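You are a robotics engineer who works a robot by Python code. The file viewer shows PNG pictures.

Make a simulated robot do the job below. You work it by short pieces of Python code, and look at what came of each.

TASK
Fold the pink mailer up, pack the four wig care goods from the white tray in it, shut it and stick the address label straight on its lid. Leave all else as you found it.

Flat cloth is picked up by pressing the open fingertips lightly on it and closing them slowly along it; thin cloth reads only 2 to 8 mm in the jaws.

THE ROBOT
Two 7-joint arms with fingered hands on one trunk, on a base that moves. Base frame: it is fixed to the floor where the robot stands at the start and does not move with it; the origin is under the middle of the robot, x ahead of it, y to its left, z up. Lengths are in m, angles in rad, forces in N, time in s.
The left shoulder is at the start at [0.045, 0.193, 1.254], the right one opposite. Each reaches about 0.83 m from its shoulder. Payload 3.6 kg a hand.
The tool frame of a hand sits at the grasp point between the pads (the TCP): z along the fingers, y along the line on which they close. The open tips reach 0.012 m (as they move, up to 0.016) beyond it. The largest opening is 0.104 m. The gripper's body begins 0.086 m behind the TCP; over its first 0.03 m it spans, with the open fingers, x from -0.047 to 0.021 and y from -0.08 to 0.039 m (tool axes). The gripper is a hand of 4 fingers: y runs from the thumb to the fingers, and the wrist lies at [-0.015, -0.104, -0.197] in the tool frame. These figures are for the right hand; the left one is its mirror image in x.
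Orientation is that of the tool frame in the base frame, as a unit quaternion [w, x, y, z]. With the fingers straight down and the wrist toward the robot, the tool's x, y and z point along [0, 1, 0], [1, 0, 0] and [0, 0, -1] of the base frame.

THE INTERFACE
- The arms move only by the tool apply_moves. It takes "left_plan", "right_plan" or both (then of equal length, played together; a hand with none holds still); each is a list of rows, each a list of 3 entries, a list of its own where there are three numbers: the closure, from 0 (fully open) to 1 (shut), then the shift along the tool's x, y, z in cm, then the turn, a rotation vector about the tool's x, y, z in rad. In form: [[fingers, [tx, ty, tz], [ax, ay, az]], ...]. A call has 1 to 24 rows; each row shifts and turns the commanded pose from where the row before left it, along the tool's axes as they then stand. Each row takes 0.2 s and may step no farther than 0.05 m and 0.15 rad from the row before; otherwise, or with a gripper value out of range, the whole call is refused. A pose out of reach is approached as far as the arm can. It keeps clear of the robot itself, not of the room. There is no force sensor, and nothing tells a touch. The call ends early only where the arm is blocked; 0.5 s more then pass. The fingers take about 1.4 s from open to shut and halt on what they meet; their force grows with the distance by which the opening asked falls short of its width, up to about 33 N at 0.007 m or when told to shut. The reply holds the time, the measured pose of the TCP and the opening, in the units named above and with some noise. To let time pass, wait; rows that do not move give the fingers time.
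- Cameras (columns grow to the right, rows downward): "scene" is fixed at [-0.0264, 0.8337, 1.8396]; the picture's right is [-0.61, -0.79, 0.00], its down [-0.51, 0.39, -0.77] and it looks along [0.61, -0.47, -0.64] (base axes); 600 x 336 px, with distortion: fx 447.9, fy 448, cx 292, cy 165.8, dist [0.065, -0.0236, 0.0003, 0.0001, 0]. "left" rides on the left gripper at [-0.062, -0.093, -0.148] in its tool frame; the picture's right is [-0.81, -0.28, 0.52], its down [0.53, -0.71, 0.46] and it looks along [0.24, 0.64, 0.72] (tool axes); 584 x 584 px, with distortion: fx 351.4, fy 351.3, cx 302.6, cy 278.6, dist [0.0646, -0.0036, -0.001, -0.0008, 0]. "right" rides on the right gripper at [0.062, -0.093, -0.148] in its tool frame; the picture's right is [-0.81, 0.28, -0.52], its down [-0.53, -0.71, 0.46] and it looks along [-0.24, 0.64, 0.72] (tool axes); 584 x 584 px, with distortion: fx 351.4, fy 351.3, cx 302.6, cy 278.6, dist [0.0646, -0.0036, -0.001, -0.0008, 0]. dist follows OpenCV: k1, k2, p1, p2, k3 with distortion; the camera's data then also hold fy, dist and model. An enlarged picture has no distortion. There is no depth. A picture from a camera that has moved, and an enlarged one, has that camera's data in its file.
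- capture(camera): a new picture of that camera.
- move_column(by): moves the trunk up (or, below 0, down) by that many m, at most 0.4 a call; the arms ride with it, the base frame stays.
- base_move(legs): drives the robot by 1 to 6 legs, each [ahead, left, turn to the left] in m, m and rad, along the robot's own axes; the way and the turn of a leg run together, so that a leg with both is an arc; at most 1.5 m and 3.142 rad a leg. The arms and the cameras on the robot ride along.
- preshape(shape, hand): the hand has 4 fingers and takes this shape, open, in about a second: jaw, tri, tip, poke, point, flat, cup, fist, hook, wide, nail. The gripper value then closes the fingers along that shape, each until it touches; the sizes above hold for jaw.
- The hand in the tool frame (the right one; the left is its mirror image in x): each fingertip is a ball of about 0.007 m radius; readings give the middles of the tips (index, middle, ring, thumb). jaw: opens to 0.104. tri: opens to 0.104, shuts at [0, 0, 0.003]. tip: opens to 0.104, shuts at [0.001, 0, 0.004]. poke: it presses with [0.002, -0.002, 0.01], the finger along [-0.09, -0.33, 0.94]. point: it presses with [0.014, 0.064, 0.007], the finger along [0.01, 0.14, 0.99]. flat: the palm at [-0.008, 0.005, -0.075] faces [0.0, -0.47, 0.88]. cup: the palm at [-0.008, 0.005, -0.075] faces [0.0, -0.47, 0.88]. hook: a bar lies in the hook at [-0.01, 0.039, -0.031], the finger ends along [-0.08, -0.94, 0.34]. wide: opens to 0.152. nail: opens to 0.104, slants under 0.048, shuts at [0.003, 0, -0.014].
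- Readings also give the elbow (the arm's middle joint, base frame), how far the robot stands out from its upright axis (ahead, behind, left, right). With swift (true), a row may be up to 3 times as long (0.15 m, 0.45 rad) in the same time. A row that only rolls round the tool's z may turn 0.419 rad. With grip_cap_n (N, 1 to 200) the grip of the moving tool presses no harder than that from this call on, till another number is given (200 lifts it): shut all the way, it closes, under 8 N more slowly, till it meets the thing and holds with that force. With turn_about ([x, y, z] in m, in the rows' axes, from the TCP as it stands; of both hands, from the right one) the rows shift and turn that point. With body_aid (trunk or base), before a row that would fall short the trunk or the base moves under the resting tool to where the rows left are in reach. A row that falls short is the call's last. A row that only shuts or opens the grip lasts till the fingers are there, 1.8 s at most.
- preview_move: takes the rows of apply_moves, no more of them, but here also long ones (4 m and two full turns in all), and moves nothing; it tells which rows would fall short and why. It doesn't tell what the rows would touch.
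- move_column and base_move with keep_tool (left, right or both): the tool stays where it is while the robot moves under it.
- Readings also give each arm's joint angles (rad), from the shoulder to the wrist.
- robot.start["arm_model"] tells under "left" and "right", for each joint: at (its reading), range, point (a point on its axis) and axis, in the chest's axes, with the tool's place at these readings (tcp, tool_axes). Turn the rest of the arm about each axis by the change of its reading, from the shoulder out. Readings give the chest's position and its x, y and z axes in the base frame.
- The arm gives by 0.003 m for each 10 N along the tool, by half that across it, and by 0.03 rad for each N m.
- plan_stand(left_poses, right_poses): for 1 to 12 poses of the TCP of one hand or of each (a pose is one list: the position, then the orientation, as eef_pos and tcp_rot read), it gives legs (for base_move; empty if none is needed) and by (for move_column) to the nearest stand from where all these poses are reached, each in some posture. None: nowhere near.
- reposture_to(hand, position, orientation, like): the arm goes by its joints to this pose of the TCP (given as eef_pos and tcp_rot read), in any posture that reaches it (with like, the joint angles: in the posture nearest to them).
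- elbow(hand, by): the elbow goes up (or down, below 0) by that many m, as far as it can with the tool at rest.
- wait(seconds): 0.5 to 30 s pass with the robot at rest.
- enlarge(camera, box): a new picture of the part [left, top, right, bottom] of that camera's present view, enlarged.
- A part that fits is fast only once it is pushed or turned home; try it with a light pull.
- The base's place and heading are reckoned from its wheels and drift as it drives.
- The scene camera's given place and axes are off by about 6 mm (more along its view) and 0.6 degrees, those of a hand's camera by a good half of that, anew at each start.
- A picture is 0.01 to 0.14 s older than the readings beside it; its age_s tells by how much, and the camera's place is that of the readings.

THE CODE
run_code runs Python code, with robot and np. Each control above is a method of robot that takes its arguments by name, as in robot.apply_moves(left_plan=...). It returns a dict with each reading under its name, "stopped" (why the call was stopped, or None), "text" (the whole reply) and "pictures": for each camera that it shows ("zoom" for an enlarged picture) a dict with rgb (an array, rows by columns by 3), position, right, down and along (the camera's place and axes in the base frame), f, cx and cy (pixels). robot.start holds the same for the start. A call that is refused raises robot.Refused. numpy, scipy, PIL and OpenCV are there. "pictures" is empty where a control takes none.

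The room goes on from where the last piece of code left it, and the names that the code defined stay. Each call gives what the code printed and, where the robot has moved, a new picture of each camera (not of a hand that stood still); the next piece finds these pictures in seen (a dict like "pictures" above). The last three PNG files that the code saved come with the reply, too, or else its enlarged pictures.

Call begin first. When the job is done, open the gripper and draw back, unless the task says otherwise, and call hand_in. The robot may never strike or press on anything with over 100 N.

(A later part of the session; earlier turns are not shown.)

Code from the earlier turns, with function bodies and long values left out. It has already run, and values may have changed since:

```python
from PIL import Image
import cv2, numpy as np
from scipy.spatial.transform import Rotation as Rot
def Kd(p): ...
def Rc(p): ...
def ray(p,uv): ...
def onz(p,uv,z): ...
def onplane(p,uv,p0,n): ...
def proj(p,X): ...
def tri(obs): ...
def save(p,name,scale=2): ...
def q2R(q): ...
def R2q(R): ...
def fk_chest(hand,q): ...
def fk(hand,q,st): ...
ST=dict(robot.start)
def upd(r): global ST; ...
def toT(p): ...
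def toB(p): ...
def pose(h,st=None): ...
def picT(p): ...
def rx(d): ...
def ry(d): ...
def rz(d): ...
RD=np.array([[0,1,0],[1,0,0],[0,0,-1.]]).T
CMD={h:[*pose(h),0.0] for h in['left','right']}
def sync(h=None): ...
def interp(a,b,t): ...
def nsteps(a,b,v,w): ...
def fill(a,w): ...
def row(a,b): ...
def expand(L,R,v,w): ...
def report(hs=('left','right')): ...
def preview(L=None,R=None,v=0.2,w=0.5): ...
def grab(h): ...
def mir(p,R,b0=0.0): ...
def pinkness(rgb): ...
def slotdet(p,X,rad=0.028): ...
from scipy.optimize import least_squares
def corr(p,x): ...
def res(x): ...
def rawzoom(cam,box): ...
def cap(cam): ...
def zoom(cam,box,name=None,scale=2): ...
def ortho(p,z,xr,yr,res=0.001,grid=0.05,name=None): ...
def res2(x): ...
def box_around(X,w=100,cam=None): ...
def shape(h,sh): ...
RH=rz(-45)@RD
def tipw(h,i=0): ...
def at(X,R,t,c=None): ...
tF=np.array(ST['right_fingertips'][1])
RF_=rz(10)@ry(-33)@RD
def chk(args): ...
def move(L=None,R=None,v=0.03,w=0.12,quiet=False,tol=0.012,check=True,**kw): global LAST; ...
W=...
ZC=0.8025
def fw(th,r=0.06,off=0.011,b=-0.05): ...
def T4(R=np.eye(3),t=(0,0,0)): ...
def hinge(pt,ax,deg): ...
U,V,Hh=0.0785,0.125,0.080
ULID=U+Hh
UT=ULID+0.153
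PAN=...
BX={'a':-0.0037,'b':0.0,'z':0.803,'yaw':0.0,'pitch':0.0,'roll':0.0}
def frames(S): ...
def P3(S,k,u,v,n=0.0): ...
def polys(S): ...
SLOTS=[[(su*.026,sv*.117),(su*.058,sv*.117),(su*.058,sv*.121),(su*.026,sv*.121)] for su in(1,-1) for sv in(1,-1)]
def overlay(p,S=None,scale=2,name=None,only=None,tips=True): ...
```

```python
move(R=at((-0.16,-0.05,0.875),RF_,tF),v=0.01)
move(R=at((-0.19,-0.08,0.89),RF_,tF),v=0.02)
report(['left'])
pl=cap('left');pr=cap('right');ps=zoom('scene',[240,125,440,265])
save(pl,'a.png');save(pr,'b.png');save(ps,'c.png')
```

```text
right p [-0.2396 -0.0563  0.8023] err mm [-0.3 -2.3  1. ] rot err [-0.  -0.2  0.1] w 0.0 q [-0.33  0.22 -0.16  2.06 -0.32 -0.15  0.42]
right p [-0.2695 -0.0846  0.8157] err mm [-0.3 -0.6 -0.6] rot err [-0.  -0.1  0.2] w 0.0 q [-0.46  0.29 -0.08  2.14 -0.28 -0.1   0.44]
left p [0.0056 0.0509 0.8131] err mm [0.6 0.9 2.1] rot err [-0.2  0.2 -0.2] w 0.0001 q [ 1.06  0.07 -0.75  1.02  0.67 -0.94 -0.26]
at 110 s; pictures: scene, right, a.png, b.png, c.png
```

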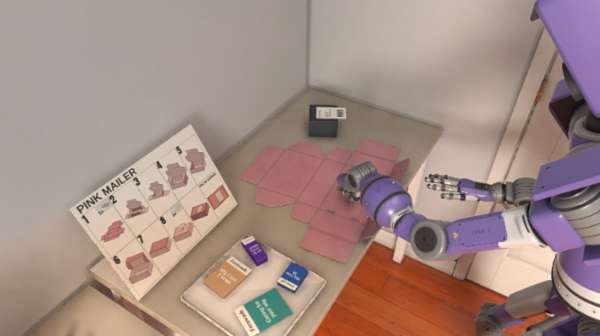

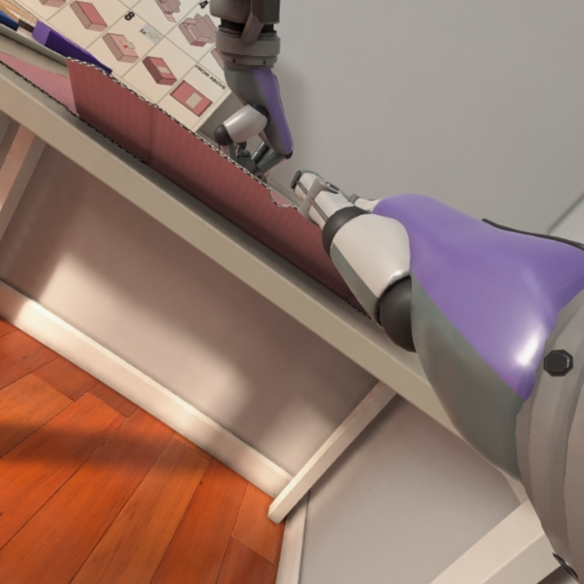

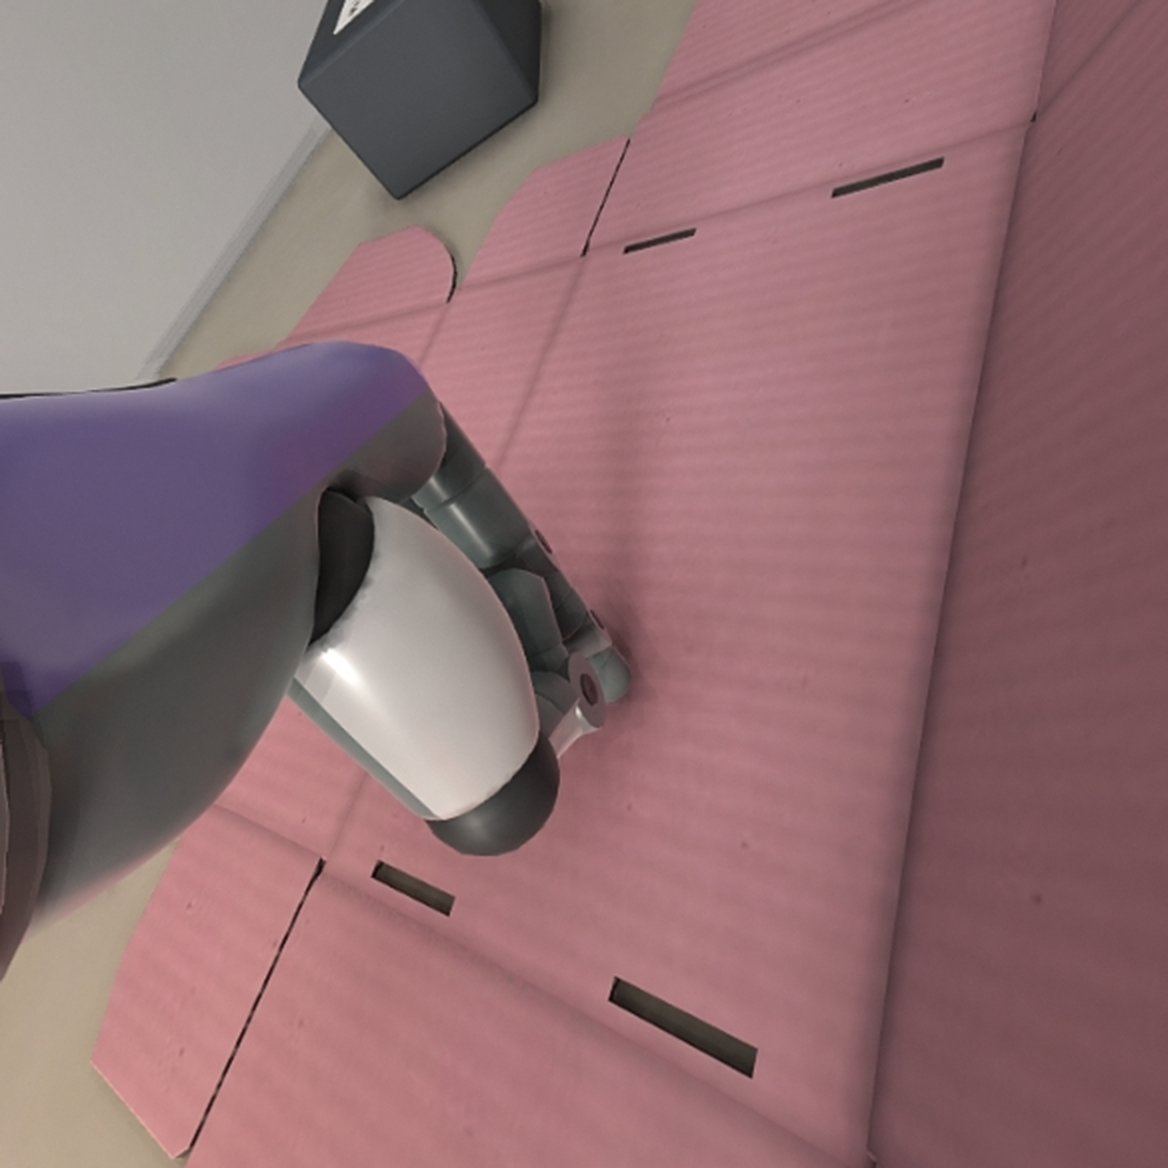

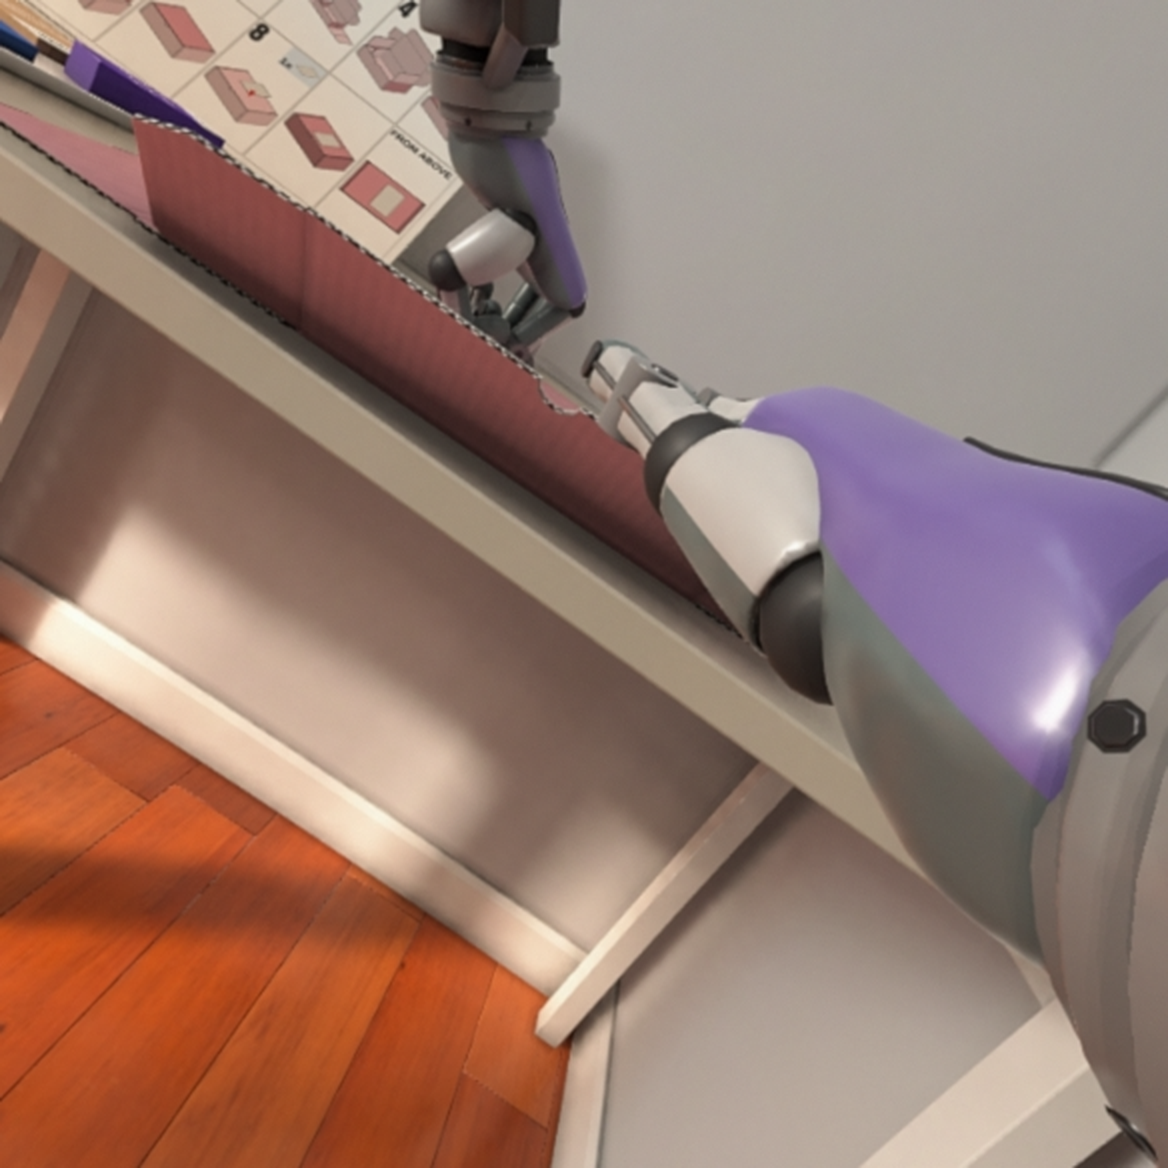

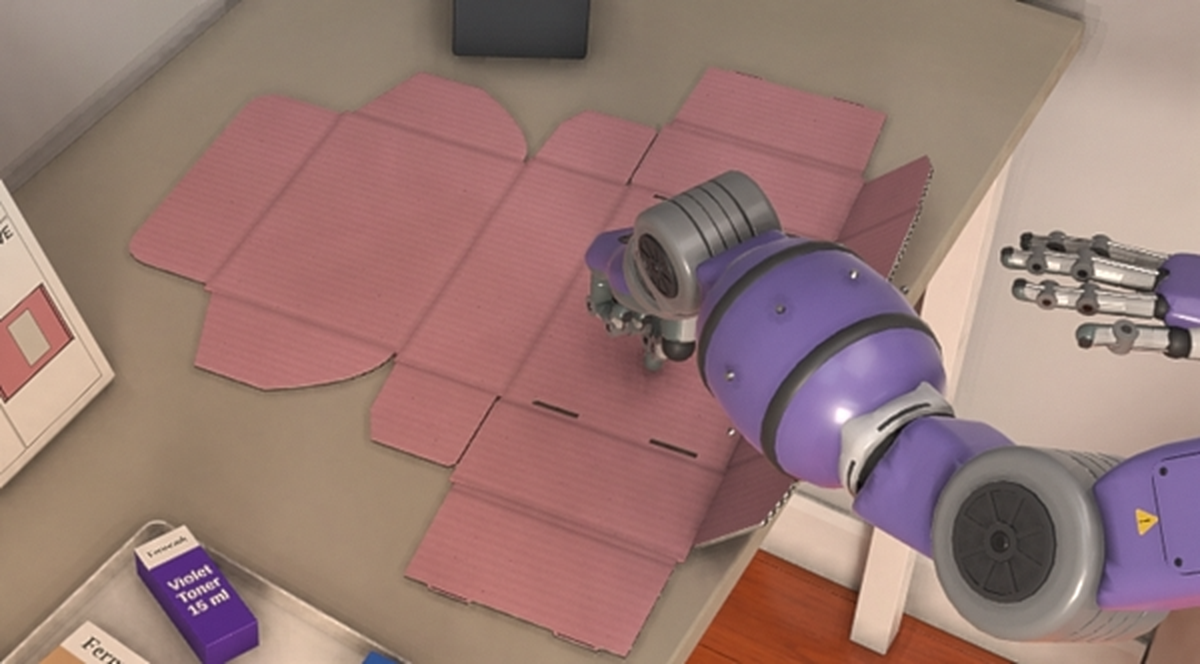

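```python
def fit(obs,params,S=None,scale=2,verbose=True):
    S=S if S is not None else BX
    def rs(x):
        S2=dict(S);S2.update({k:(v/1000 if k in'abz' and len(k)==1 else v) for k,v in zip(params,x)});Fm=frames(S2);o=[]
        for ob in obs:
            p,k,uv,px=ob[:4];sc=ob[4] if len(ob)>4 else scale
            X=(Fm[k]@np.array([uv[0],uv[1],uv[2] if len(uv)>2 else 0,1.]))[:3]
            d=np.linalg.norm(X-p['position'])
            o+=list((proj(p,X)[0]-((np.array(px)+0.5)/sc-0.5))*d/p['f']*1000)
        return np.array(o)
    x0=[S[k]*1000 if k in('a','b','z') else S[k] for k in params]
    s=least_squares(rs,x0,loss='soft_l1')
    for k,v in zip(params,s.x): S[k]=v/1000 if k in('a','b','z') else v
    if verbose: print({k:round(S[k],4) for k in params},'res mm',np.round(np.linalg.norm(s.fun.reshape(-1,2),axis=1),1))
su,sv=0.042,0.119
BX['F']=45
fit([(pl,'base',(su,-sv),(660,241)),(pl,'base',(-su,-sv),(888,177)),(pl,'base',(su,sv),(413,888)),(pl,'base',(-su,sv),(684,1027)),(ps,'base',(su,sv),(556,409)),(ps,'base',(-su,sv),(674,448))],['a','b','yaw'])
fit([(ps,'eFR',(-U-.062,-.197),(927,156)),(pr,'eFL',(-U-.062,.197),(135,117)),(pr,'F',(-U-Hh,.010),(538,373))],['F'])
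overlay(ps,name='c.png')
```

```text
{'a': np.float64(0.0106), 'b': np.float64(-0.0061), 'yaw': np.float64(5.4347)} res mm [1.9 1.3 1.4 2.5 3.1 2.7]
{'F': np.float64(44.3903)} res mm [0.6 0.5 4. ]
at 110 s; pictures: c.png
```

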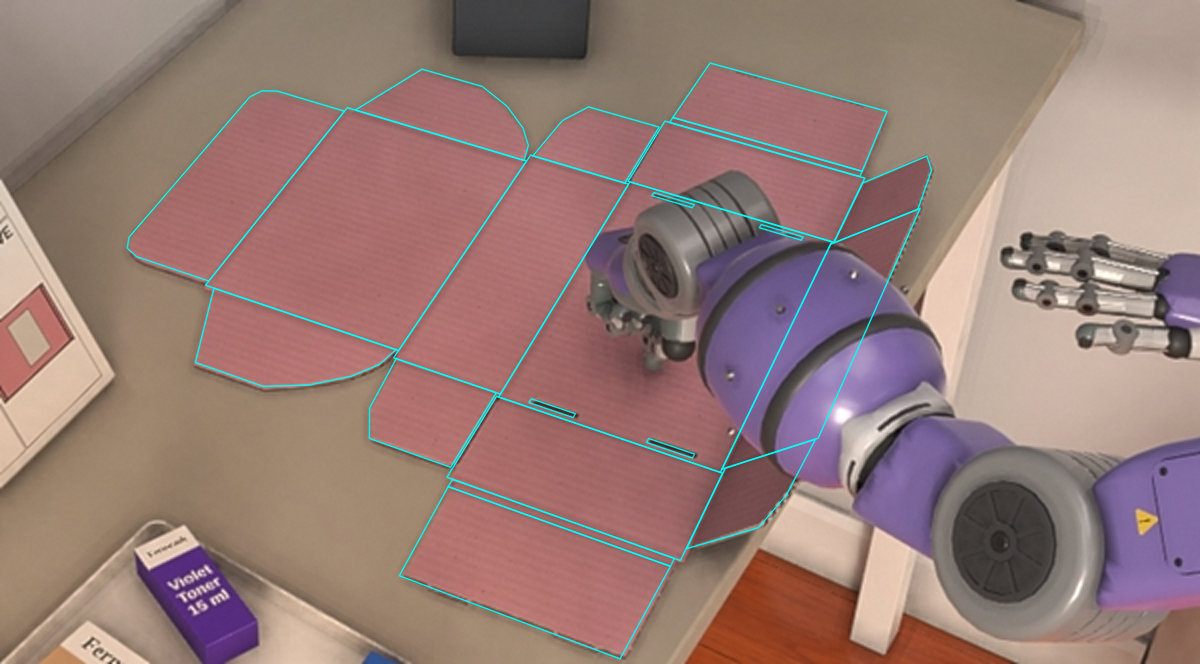

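```python
move(L=[((0.005,0.05,0.85),RH),((-0.02,0.10,0.95),RH)],quiet=True)
shape('left','jaw')
r=upd(robot.base_move(legs=[[0.09,0,0]])) if False else None
move(R=at((-0.16,-0.10,0.93),rz(10)@ry(-20)@RD,tF))
r=upd(robot.base_move(legs=[[0.09,0,0]]));sync()
print(toT(ST['chest position']),ST['stands out'],tipw('right',1))
report()
RH=rz(-85)@RD
print(preview(L=[((0.03,0.02,0.92),RH),((0.035,0.01,0.82),RH)]))
```

```text
right p [-0.2534 -0.1085  0.8747] err mm [ 0.2 -1.9 -1.2] rot err [-0.1 -0.4  0.1] w 0.0 q [-0.36  0.62 -0.09  2.44 -0.04 -0.69  0.54]
[-0.4613  0.0896  1.2611] [0.631, 0.26, 0.332, 0.446] [-0.0707 -0.1029  0.9299]
left p [0.0668 0.1    0.949 ] err mm [0. 0. 0.] rot err [0. 0. 0.] w 0.0992 q [ 1.09  0.27 -0.66  1.55  0.74 -1.36 -0.08]
right p [-0.1639 -0.109   0.875 ] err mm [0. 0. 0.] rot err [0. 0. 0.] w 0.0 q [-0.36  0.62 -0.09  2.43 -0.04 -0.69  0.54]
every row is in reach
left fingertips at the last pose, as now bent (base frame): [[0.749, -0.033, 0.818], [0.765, -0.026, 0.817], [0.781, -0.02, 0.821], [0.703, 0.076, 0.819]]
at 115 s; pictures: scene, right, left
```

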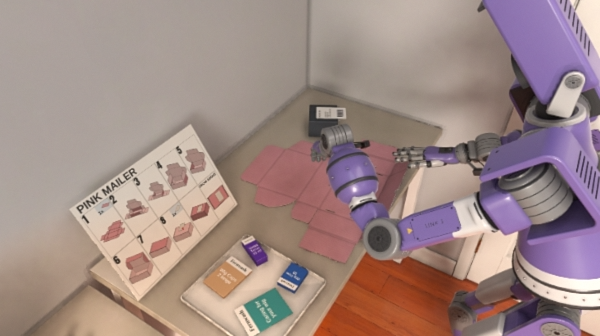

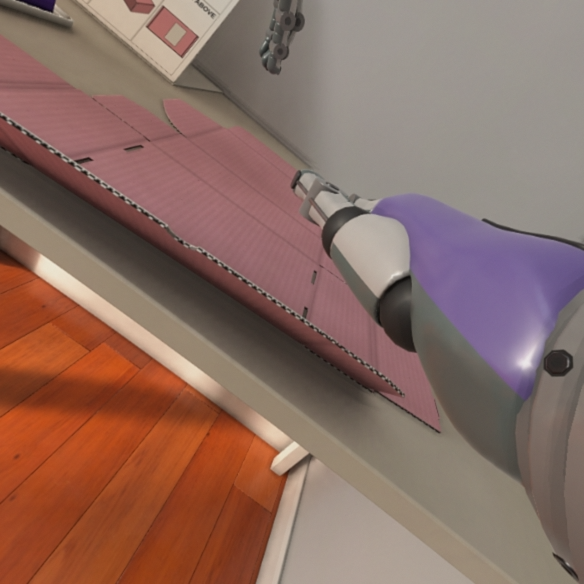

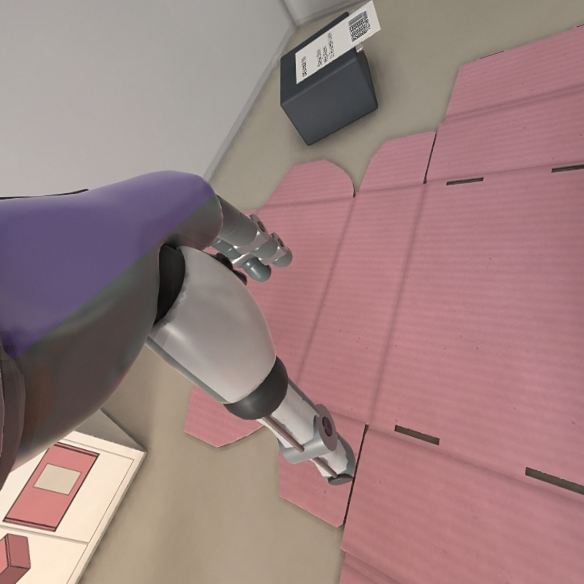

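```python
def locate(pics,params=('a','b','yaw'),S=None,which=None):
    S=S if S is not None else BX;ob=[]
    for p in pics:
        for s1 in(1,-1):
            for s2 in(1,-1):
                if which and (s1,s2) not in which: continue
                X=P3(S,'base',s1*su,s2*sv);c=slotdet(p,X)
                if c is not None and np.linalg.norm(onz(p,c,0.803)-X)<0.02: ob.append((p,'base',(s1*su,s2*sv),c,1))
    if len(ob)>=2: fit(ob,list(params),S)
    else: print('too few',len(ob))
locate([cap('left')]);locate([cap('right')])
RHt=RH@rx(-0.7)
move(L=[((0.03,0.02,0.92),RHt),((0.035,0.0,0.83),RHt)])
locate([cap('left')])
for z in [0.816,0.814,0.812,0.810]:
    move(L=((0.035,0.0,z),RHt),v=0.01,quiet=True)
    print(z,pose('left')[0],[np.round(tipw('left',i)[2],4) for i in range(4)],ST['left_width'])
```

```text
{'a': np.float64(0.009), 'b': np.float64(-0.0036), 'yaw': np.float64(5.0536)} res mm [0.1 0.1]
{'a': np.float64(0.0067), 'b': np.float64(-0.0053), 'yaw': np.float64(5.9566)} res mm [3.2 0.7 3.  4. ]
left p [ 0.0357 -0.0017  0.8317] err mm [ 0.7 -1.7  1.7] rot err [ 0.2 -0.1  0.1] w 0.0992 q [ 1.13  0.01 -0.8   0.95  1.07 -1.16 -0.98]
{'a': np.float64(0.0283), 'b': np.float64(-0.0116), 'yaw': np.float64(-4.2639)} res mm [4.3 1.2]
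0.816 [ 0.0357 -0.0012  0.8171] [np.float64(0.814), np.float64(0.8143), np.float64(0.8177), np.float64(0.8147)] 0.0992
0.814 [ 0.0363 -0.      0.8148] [np.float64(0.8117), np.float64(0.812), np.float64(0.8155), np.float64(0.8123)] 0.0992
0.812 [ 0.0361 -0.0005  0.8146] [np.float64(0.8116), np.float64(0.8119), np.float64(0.8154), np.float64(0.812)] 0.0993
0.81 [ 0.0364 -0.0007  0.8143] [np.float64(0.8115), np.float64(0.8118), np.float64(0.8153), np.float64(0.8116)] 0.0991
at 120 s; pictures: scene, left
```

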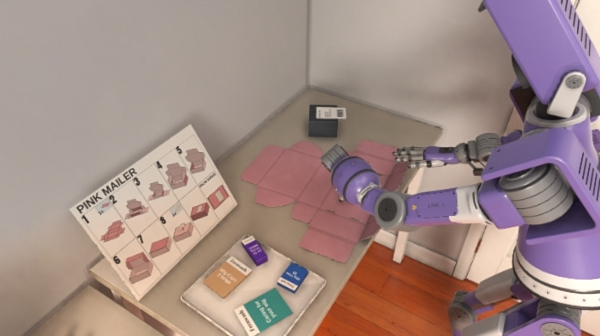

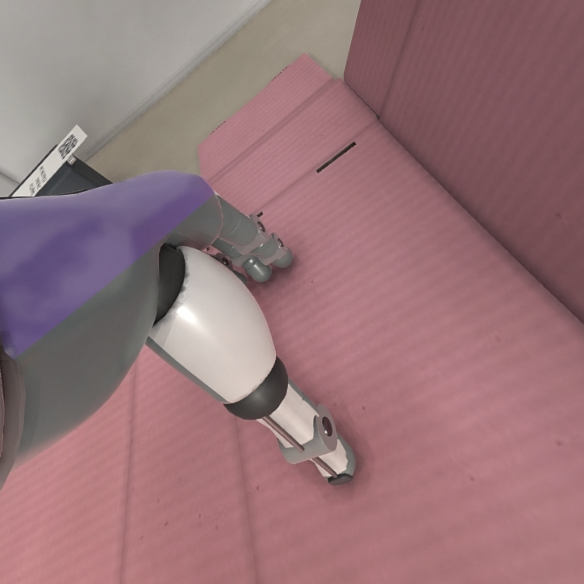

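```python
BX.update(a=0.009,b=-0.004,yaw=5.2)
def Sw(**k):
    S=dict(BX);S.update(k);return S
def fwp(th,r=0.064,v=-0.02,off=0.011): return P3(Sw(F=th),'F',-U-r,v,-off)
def Rf(t): return rz(15)@ry(t)@RD
W=[at((-0.16,-0.06,0.885),Rf(-28),tF),at(fwp(44)+[-0.035,0,-0.003],Rf(-33),tF),at(fwp(44)+[-0.005,0,-0.003],Rf(-33),tF)]
print(preview(R=W))
```

```text
every row is in reach
right fingertips at the last pose, as now bent (base frame): [[0.573, -0.068, 0.831], [0.595, -0.08, 0.837], [0.599, -0.103, 0.835], [0.519, -0.071, 0.833]]
at 120 s; pictures: scene
```

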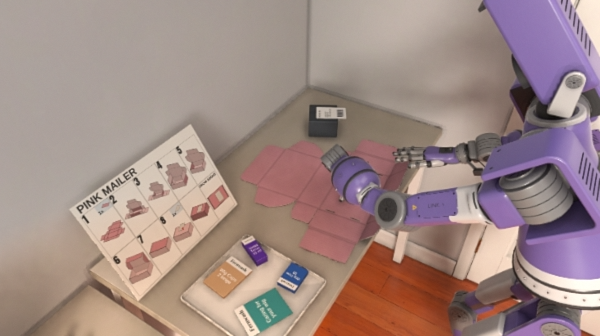

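```python
move(R=W,v=0.02)
move(R=[at(fwp(t),Rf(-33+max(0,t-70)*0.3),tF) for t in (55,70,85,100,112,125)],v=0.008);report(['left'])
BX['F']=125
pl=cap('left');pr=cap('right')
overlay(pl,name='a.png',scale=1.5);overlay(pr,name='b.png',scale=1.5);overlay(zoom('scene',[240,125,440,265]),name='c.png')
```

```text
right p [-0.2045 -0.0462  0.7618] err mm [-0.1  0.6 -1.1] rot err [-0.1 -0.1 -0.1] w 0.0 q [-0.43  0.22 -0.15  1.94 -0.36  0.07  0.41]
right p [-0.1365 -0.043   0.8135] err mm [-1.   1.1  0. ] rot err [-0.1 -0.6  0.2] w 0.0 q [-0.09  0.51 -0.36  2.21 -0.09 -0.72  0.45]
left p [ 0.0363 -0.0008  0.8142] err mm [ 1.3 -0.8  4.2] rot err [-0.4 -0.4  0.1] w 0.0972 q [ 1.13 -0.01 -0.79  0.88  1.08 -1.12 -1.03]
at 126 s; pictures: scene, right, a.png, b.png, c.png
```

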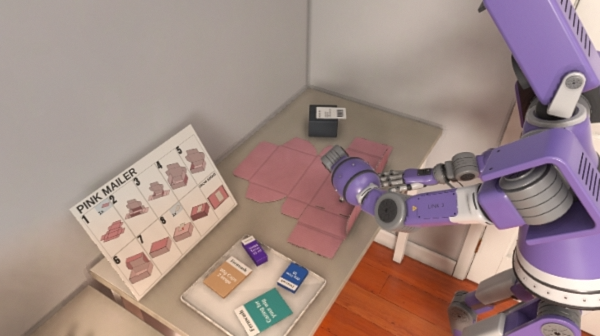

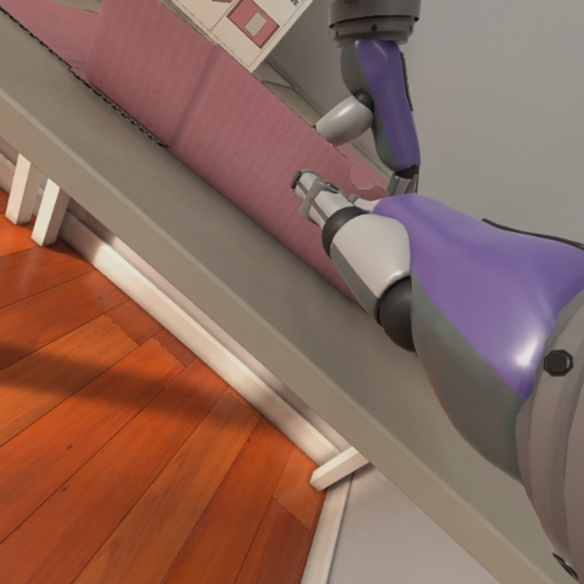

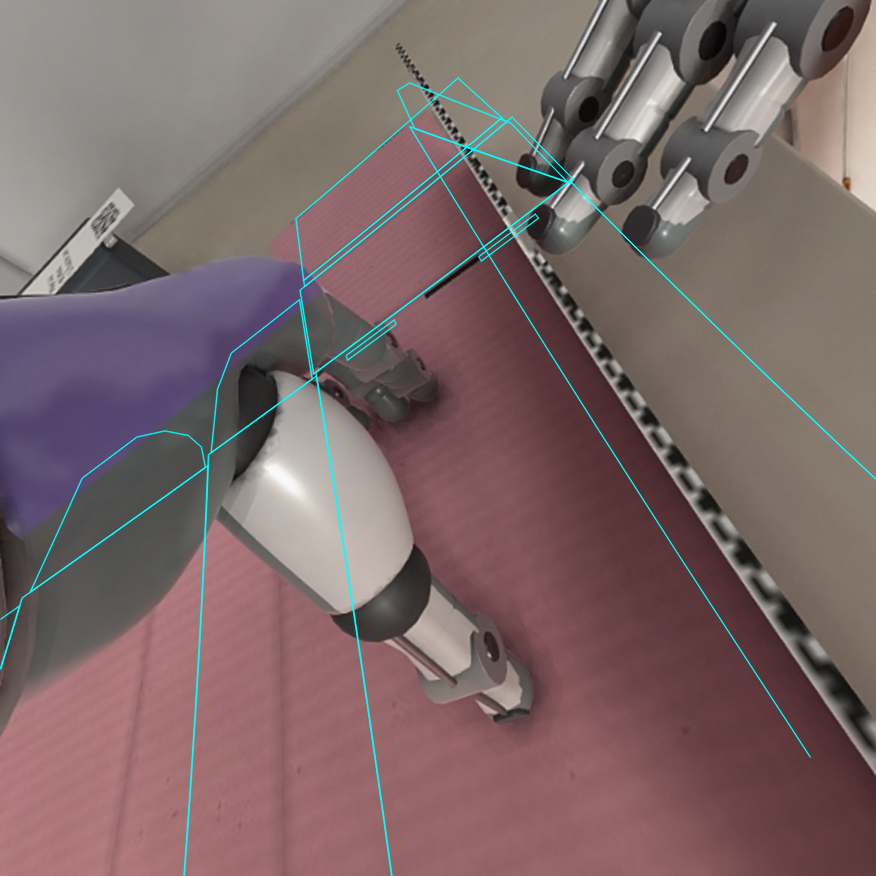

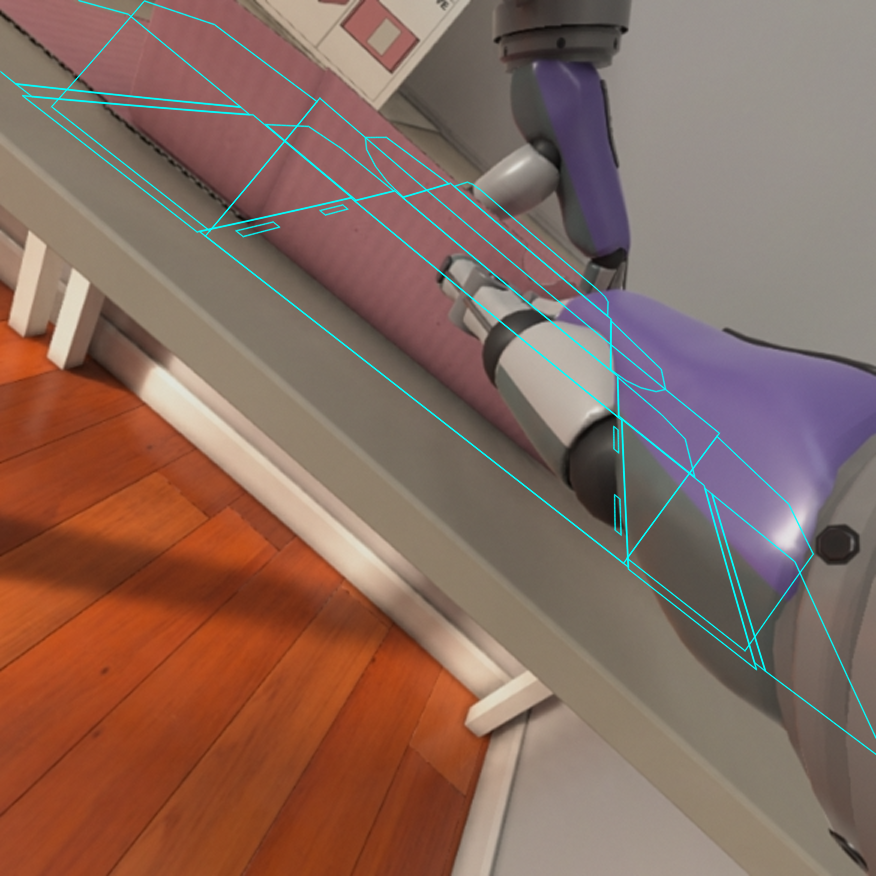

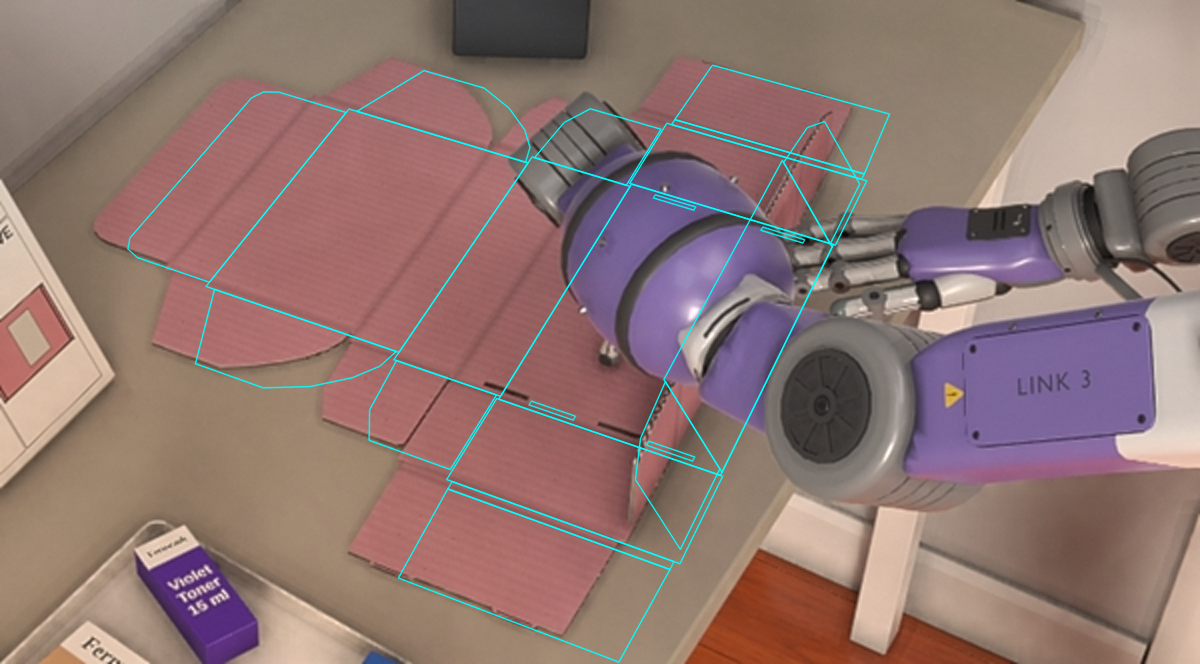

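```python
ps=zoom('scene',[240,125,440,265]);pl=cap('left')
print(ST['right_fingertips'],ST['left_fingertips'])
upd(robot.wait(seconds=2))
ps2=zoom('scene',[240,125,440,265]);pl2=cap('left')
BX.update(a=0.042,b=-0.003,yaw=3,F=100)
for p in(ps,ps2):
    locate([p],which=[(1,1)]+[(-1,1)],params=('a','b'))
for p in(pl,pl2): print(slotdet(p,P3(BX,'base',-su,-sv)))
fit([(ps2,'base',(su,sv),(506,390)),(ps2,'base',(-su,sv),(620,430)),(ps2,'iL',(.073,.293),(348,552)),(ps2,'iL',(-.073,.293),(563,635)),(ps2,'dR',(ULID+.121,-.185),(391,58)),(ps2,'dL',(ULID+.121,.185),(152,343)),(ps2,'iR',(.073,-.293),(680,58))],['a','b','yaw'])
fit([(ps2,'eFR',(-U-.062,-.197),(829,113)),(pl2,'eFR',(-U-.062,-.197),(398,43),1.5)],['F'])
overlay(ps2,name='c.png');overlay(pl2,name='a.png',scale=1.5)
report()
```

```text
[[0.0118, 0.0935, -0.0216], [-0.0111, 0.107, -0.0206], [-0.0319, 0.0963, -0.0246], [0.041, 0.0572, -0.0464]] [[-0.0063, 0.0582, 0.0037], [0.0102, 0.0601, 0.0037], [0.0278, 0.0604, 0.0001], [-0.0003, -0.0584, 0.0007]]
too few 1
too few 1
[302.3804 184.0748]
[300.2539 185.5145]
{'a': np.float64(0.0429), 'b': np.float64(-0.0038), 'yaw': np.float64(4.5645)} res mm [0.3 1.2 0.8 1.4 1.8 2.  5. ]
{'F': np.float64(91.9454)} res mm [3.5 6.8]
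left p [ 0.0366 -0.0007  0.8143] err mm [ 1.6 -0.7  4.3] rot err [-0.5 -0.5  0.2] w 0.0973 q [ 1.13 -0.01 -0.79  0.88  1.08 -1.12 -1.03]
right p [-0.1365 -0.043   0.8134] err mm [-1.   1.  -0.1] rot err [-0.2 -0.7  0.2] w 0.0 q [-0.09  0.5  -0.36  2.2  -0.1  -0.72  0.45]
at 128 s; pictures: scene, c.png, a.png
```

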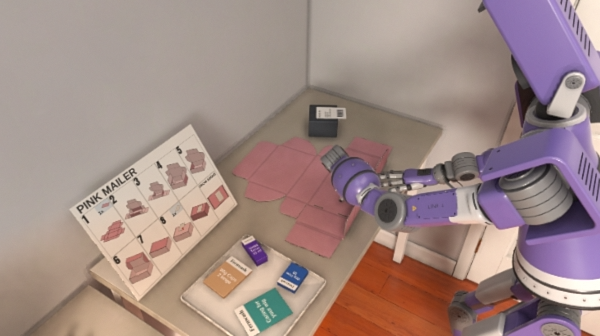

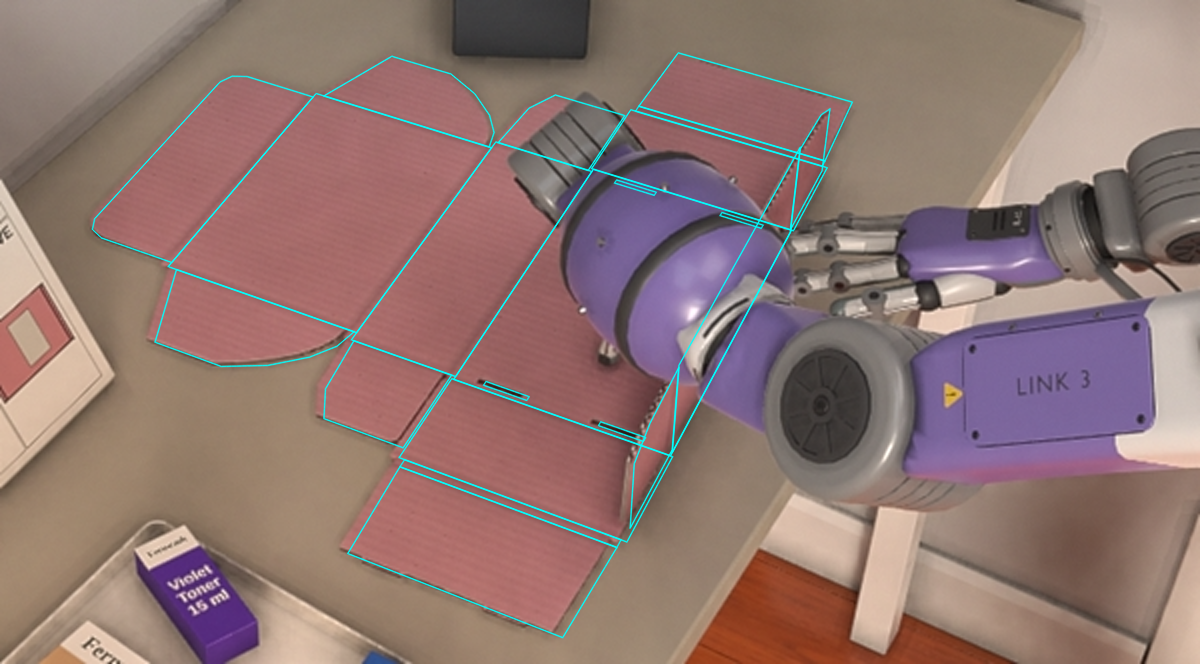

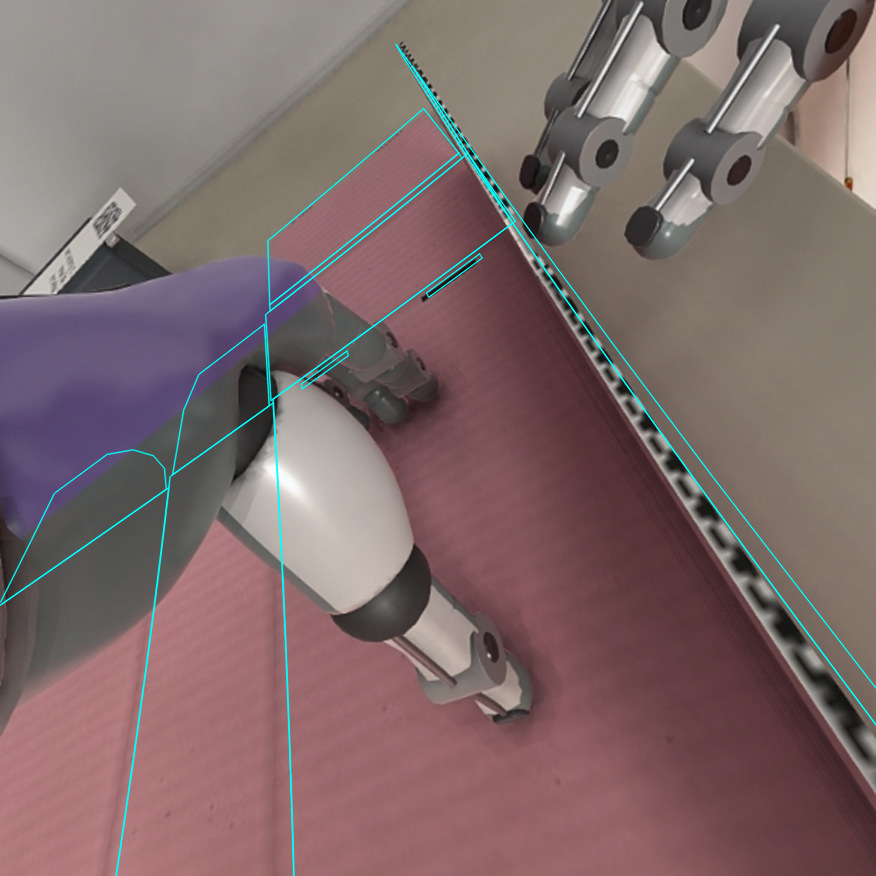

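```python
move(R=[at((-0.10,-0.03,0.87),Rf(-25),tF),at((-0.14,-0.04,0.89),Rf(-25),tF)],v=0.03)
upd(robot.wait(seconds=1))
ps=zoom('scene',[240,125,440,265]);pl=cap('left');pr=cap('right')
BX.update(a=0.046,F=58)
overlay(ps,name='c.png');overlay(pl,name='a.png',scale=1.5);overlay(pr,name='b.png',scale=1.5)
```

```text
right p [-0.2292 -0.0527  0.8292] err mm [-1.4  0.7  1.2] rot err [0. 0. 0.] w 0.0 q [-0.56  0.4  -0.19  2.32 -0.35 -0.31  0.49]
at 133 s; pictures: scene, right, c.png, a.png, b.png
```

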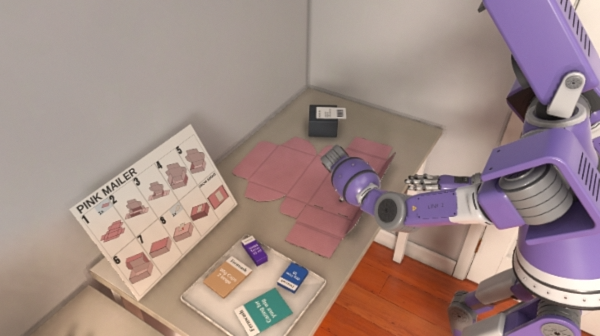

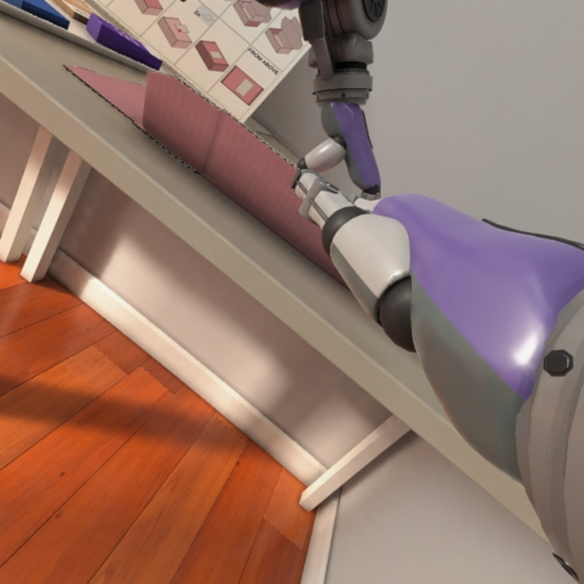

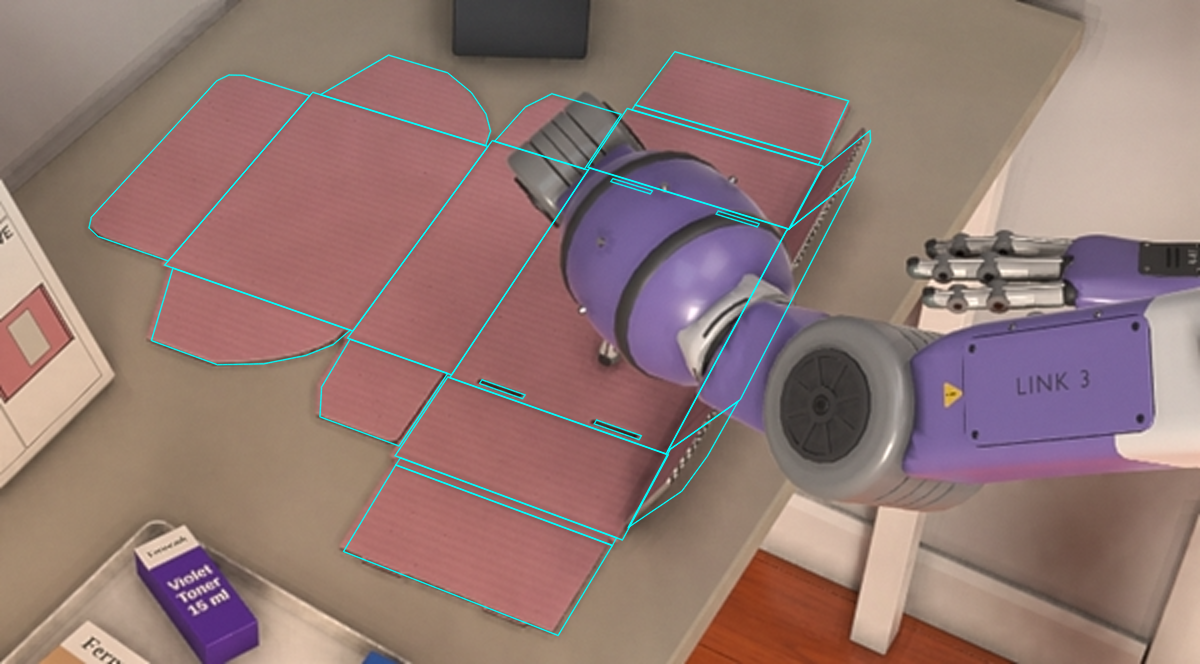

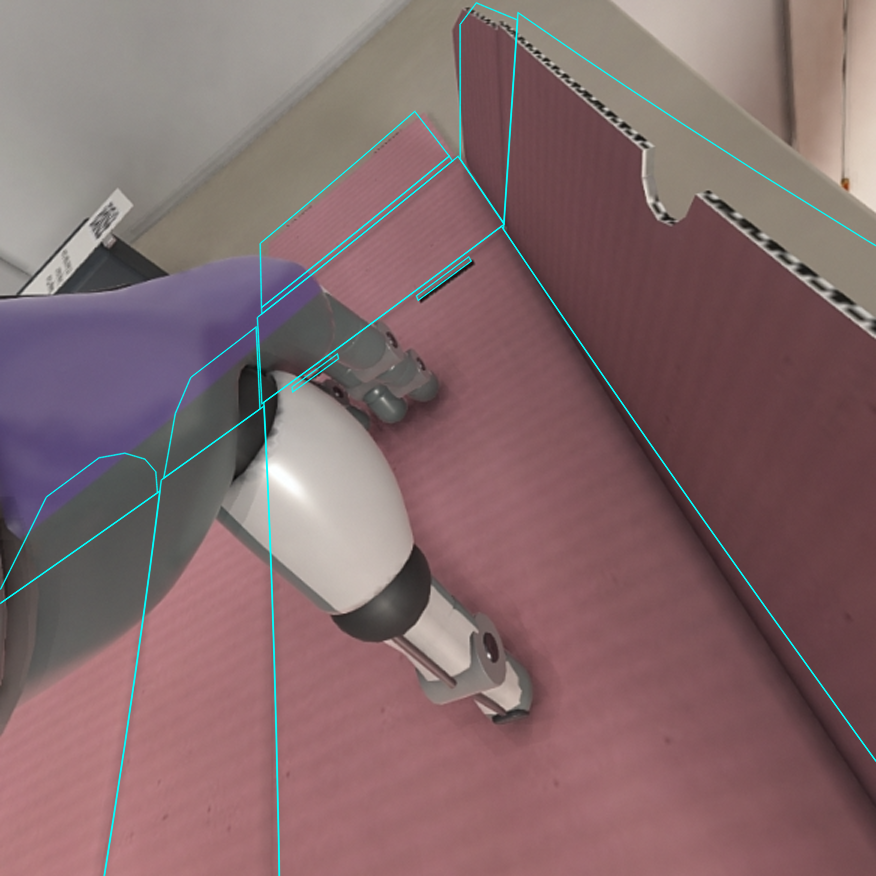

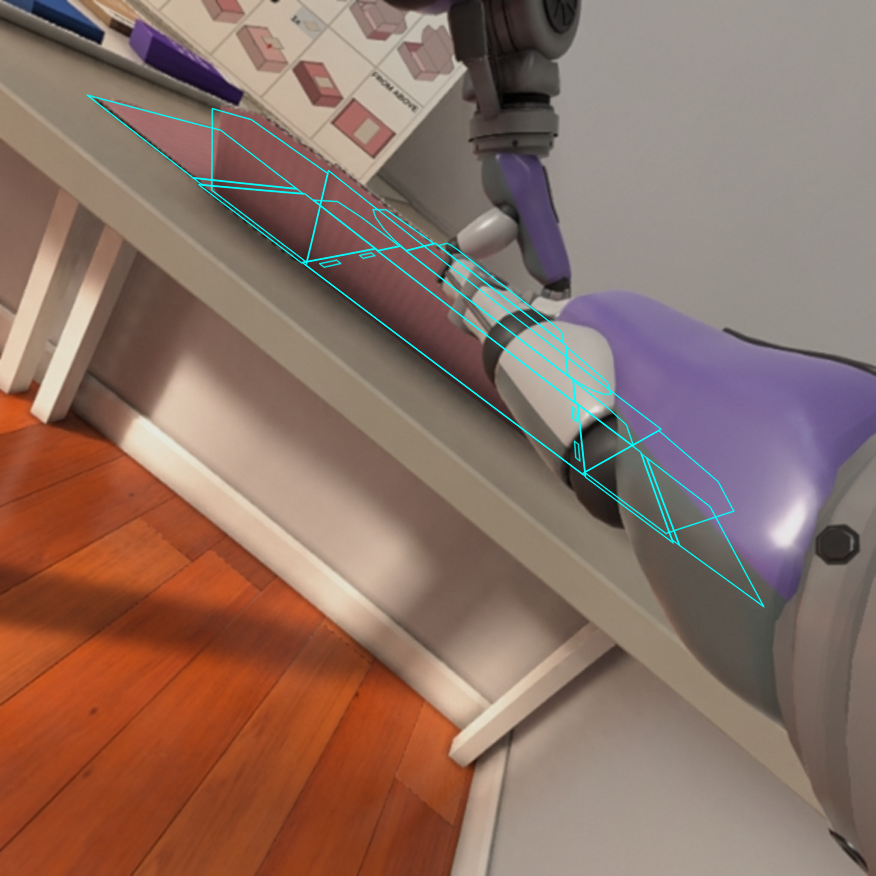

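```python
fit([(pl,'F',(-U-Hh,-.010),(643,148),1.5),(pl,'F',(-U-Hh,.010),(697,194),1.5)],['F'])
move(R=at((-0.12,-0.14,0.925),Rf(-22),tF))
c0=np.array([BX['a'],BX['b'],0]);p0=CMD['left'][0].copy();p0[2]=0.812
p1=rz(-4.5)@(p0-c0)+np.array([-0.015,0.0,0])
move(L=[(p0,None),(p1,rz(-4.5)@CMD['left'][1])],v=0.01)
move(L=(p1+[0,0,0.03],None));move(L=((-0.0,0.08,0.95),rz(-50)@RD))
BX.update(a=-0.015,b=0,yaw=0)
pl=cap('left');pr=cap('right');locate([pl])
overlay(pl,name='a.png',scale=1.5);overlay(zoom('scene',[240,125,440,265]),name='c.png')
```

```text
{'F': np.float64(65.9591)} res mm [2.4 4.1]
right p [-0.212  -0.1534  0.8669] err mm [-1.2  0.8 -0.8] rot err [ 0.1 -0.2  0.2] w 0.0 q [-0.7   0.76  0.14  2.39 -0.06 -0.32  0.65]
left p [-0.0247  0.0037  0.812 ] err mm [ 1. -1.  0.] rot err [-0.1 -0.3  0.3] w 0.1037 q [ 0.98  0.11 -0.84  1.24  1.03 -1.2  -0.91]
left p [-0.0257  0.0047  0.8423] err mm [-0.   0.   0.3] rot err [ 0.1 -0.   0.2] w 0.1036 q [ 1.    0.13 -0.83  1.32  1.03 -1.26 -0.84]
left p [0.0013 0.0811 0.9505] err mm [1.3 1.1 0.5] rot err [-0.2 -0.   0.1] w 0.1033 q [ 0.96  0.28 -0.66  1.81  0.7  -1.45 -0.03]
{'a': np.float64(-0.024), 'b': np.float64(0.0009), 'yaw': np.float64(2.4376)} res mm [0.3 0.4]
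at 141 s; pictures: scene, right, left, a.png, c.png
```

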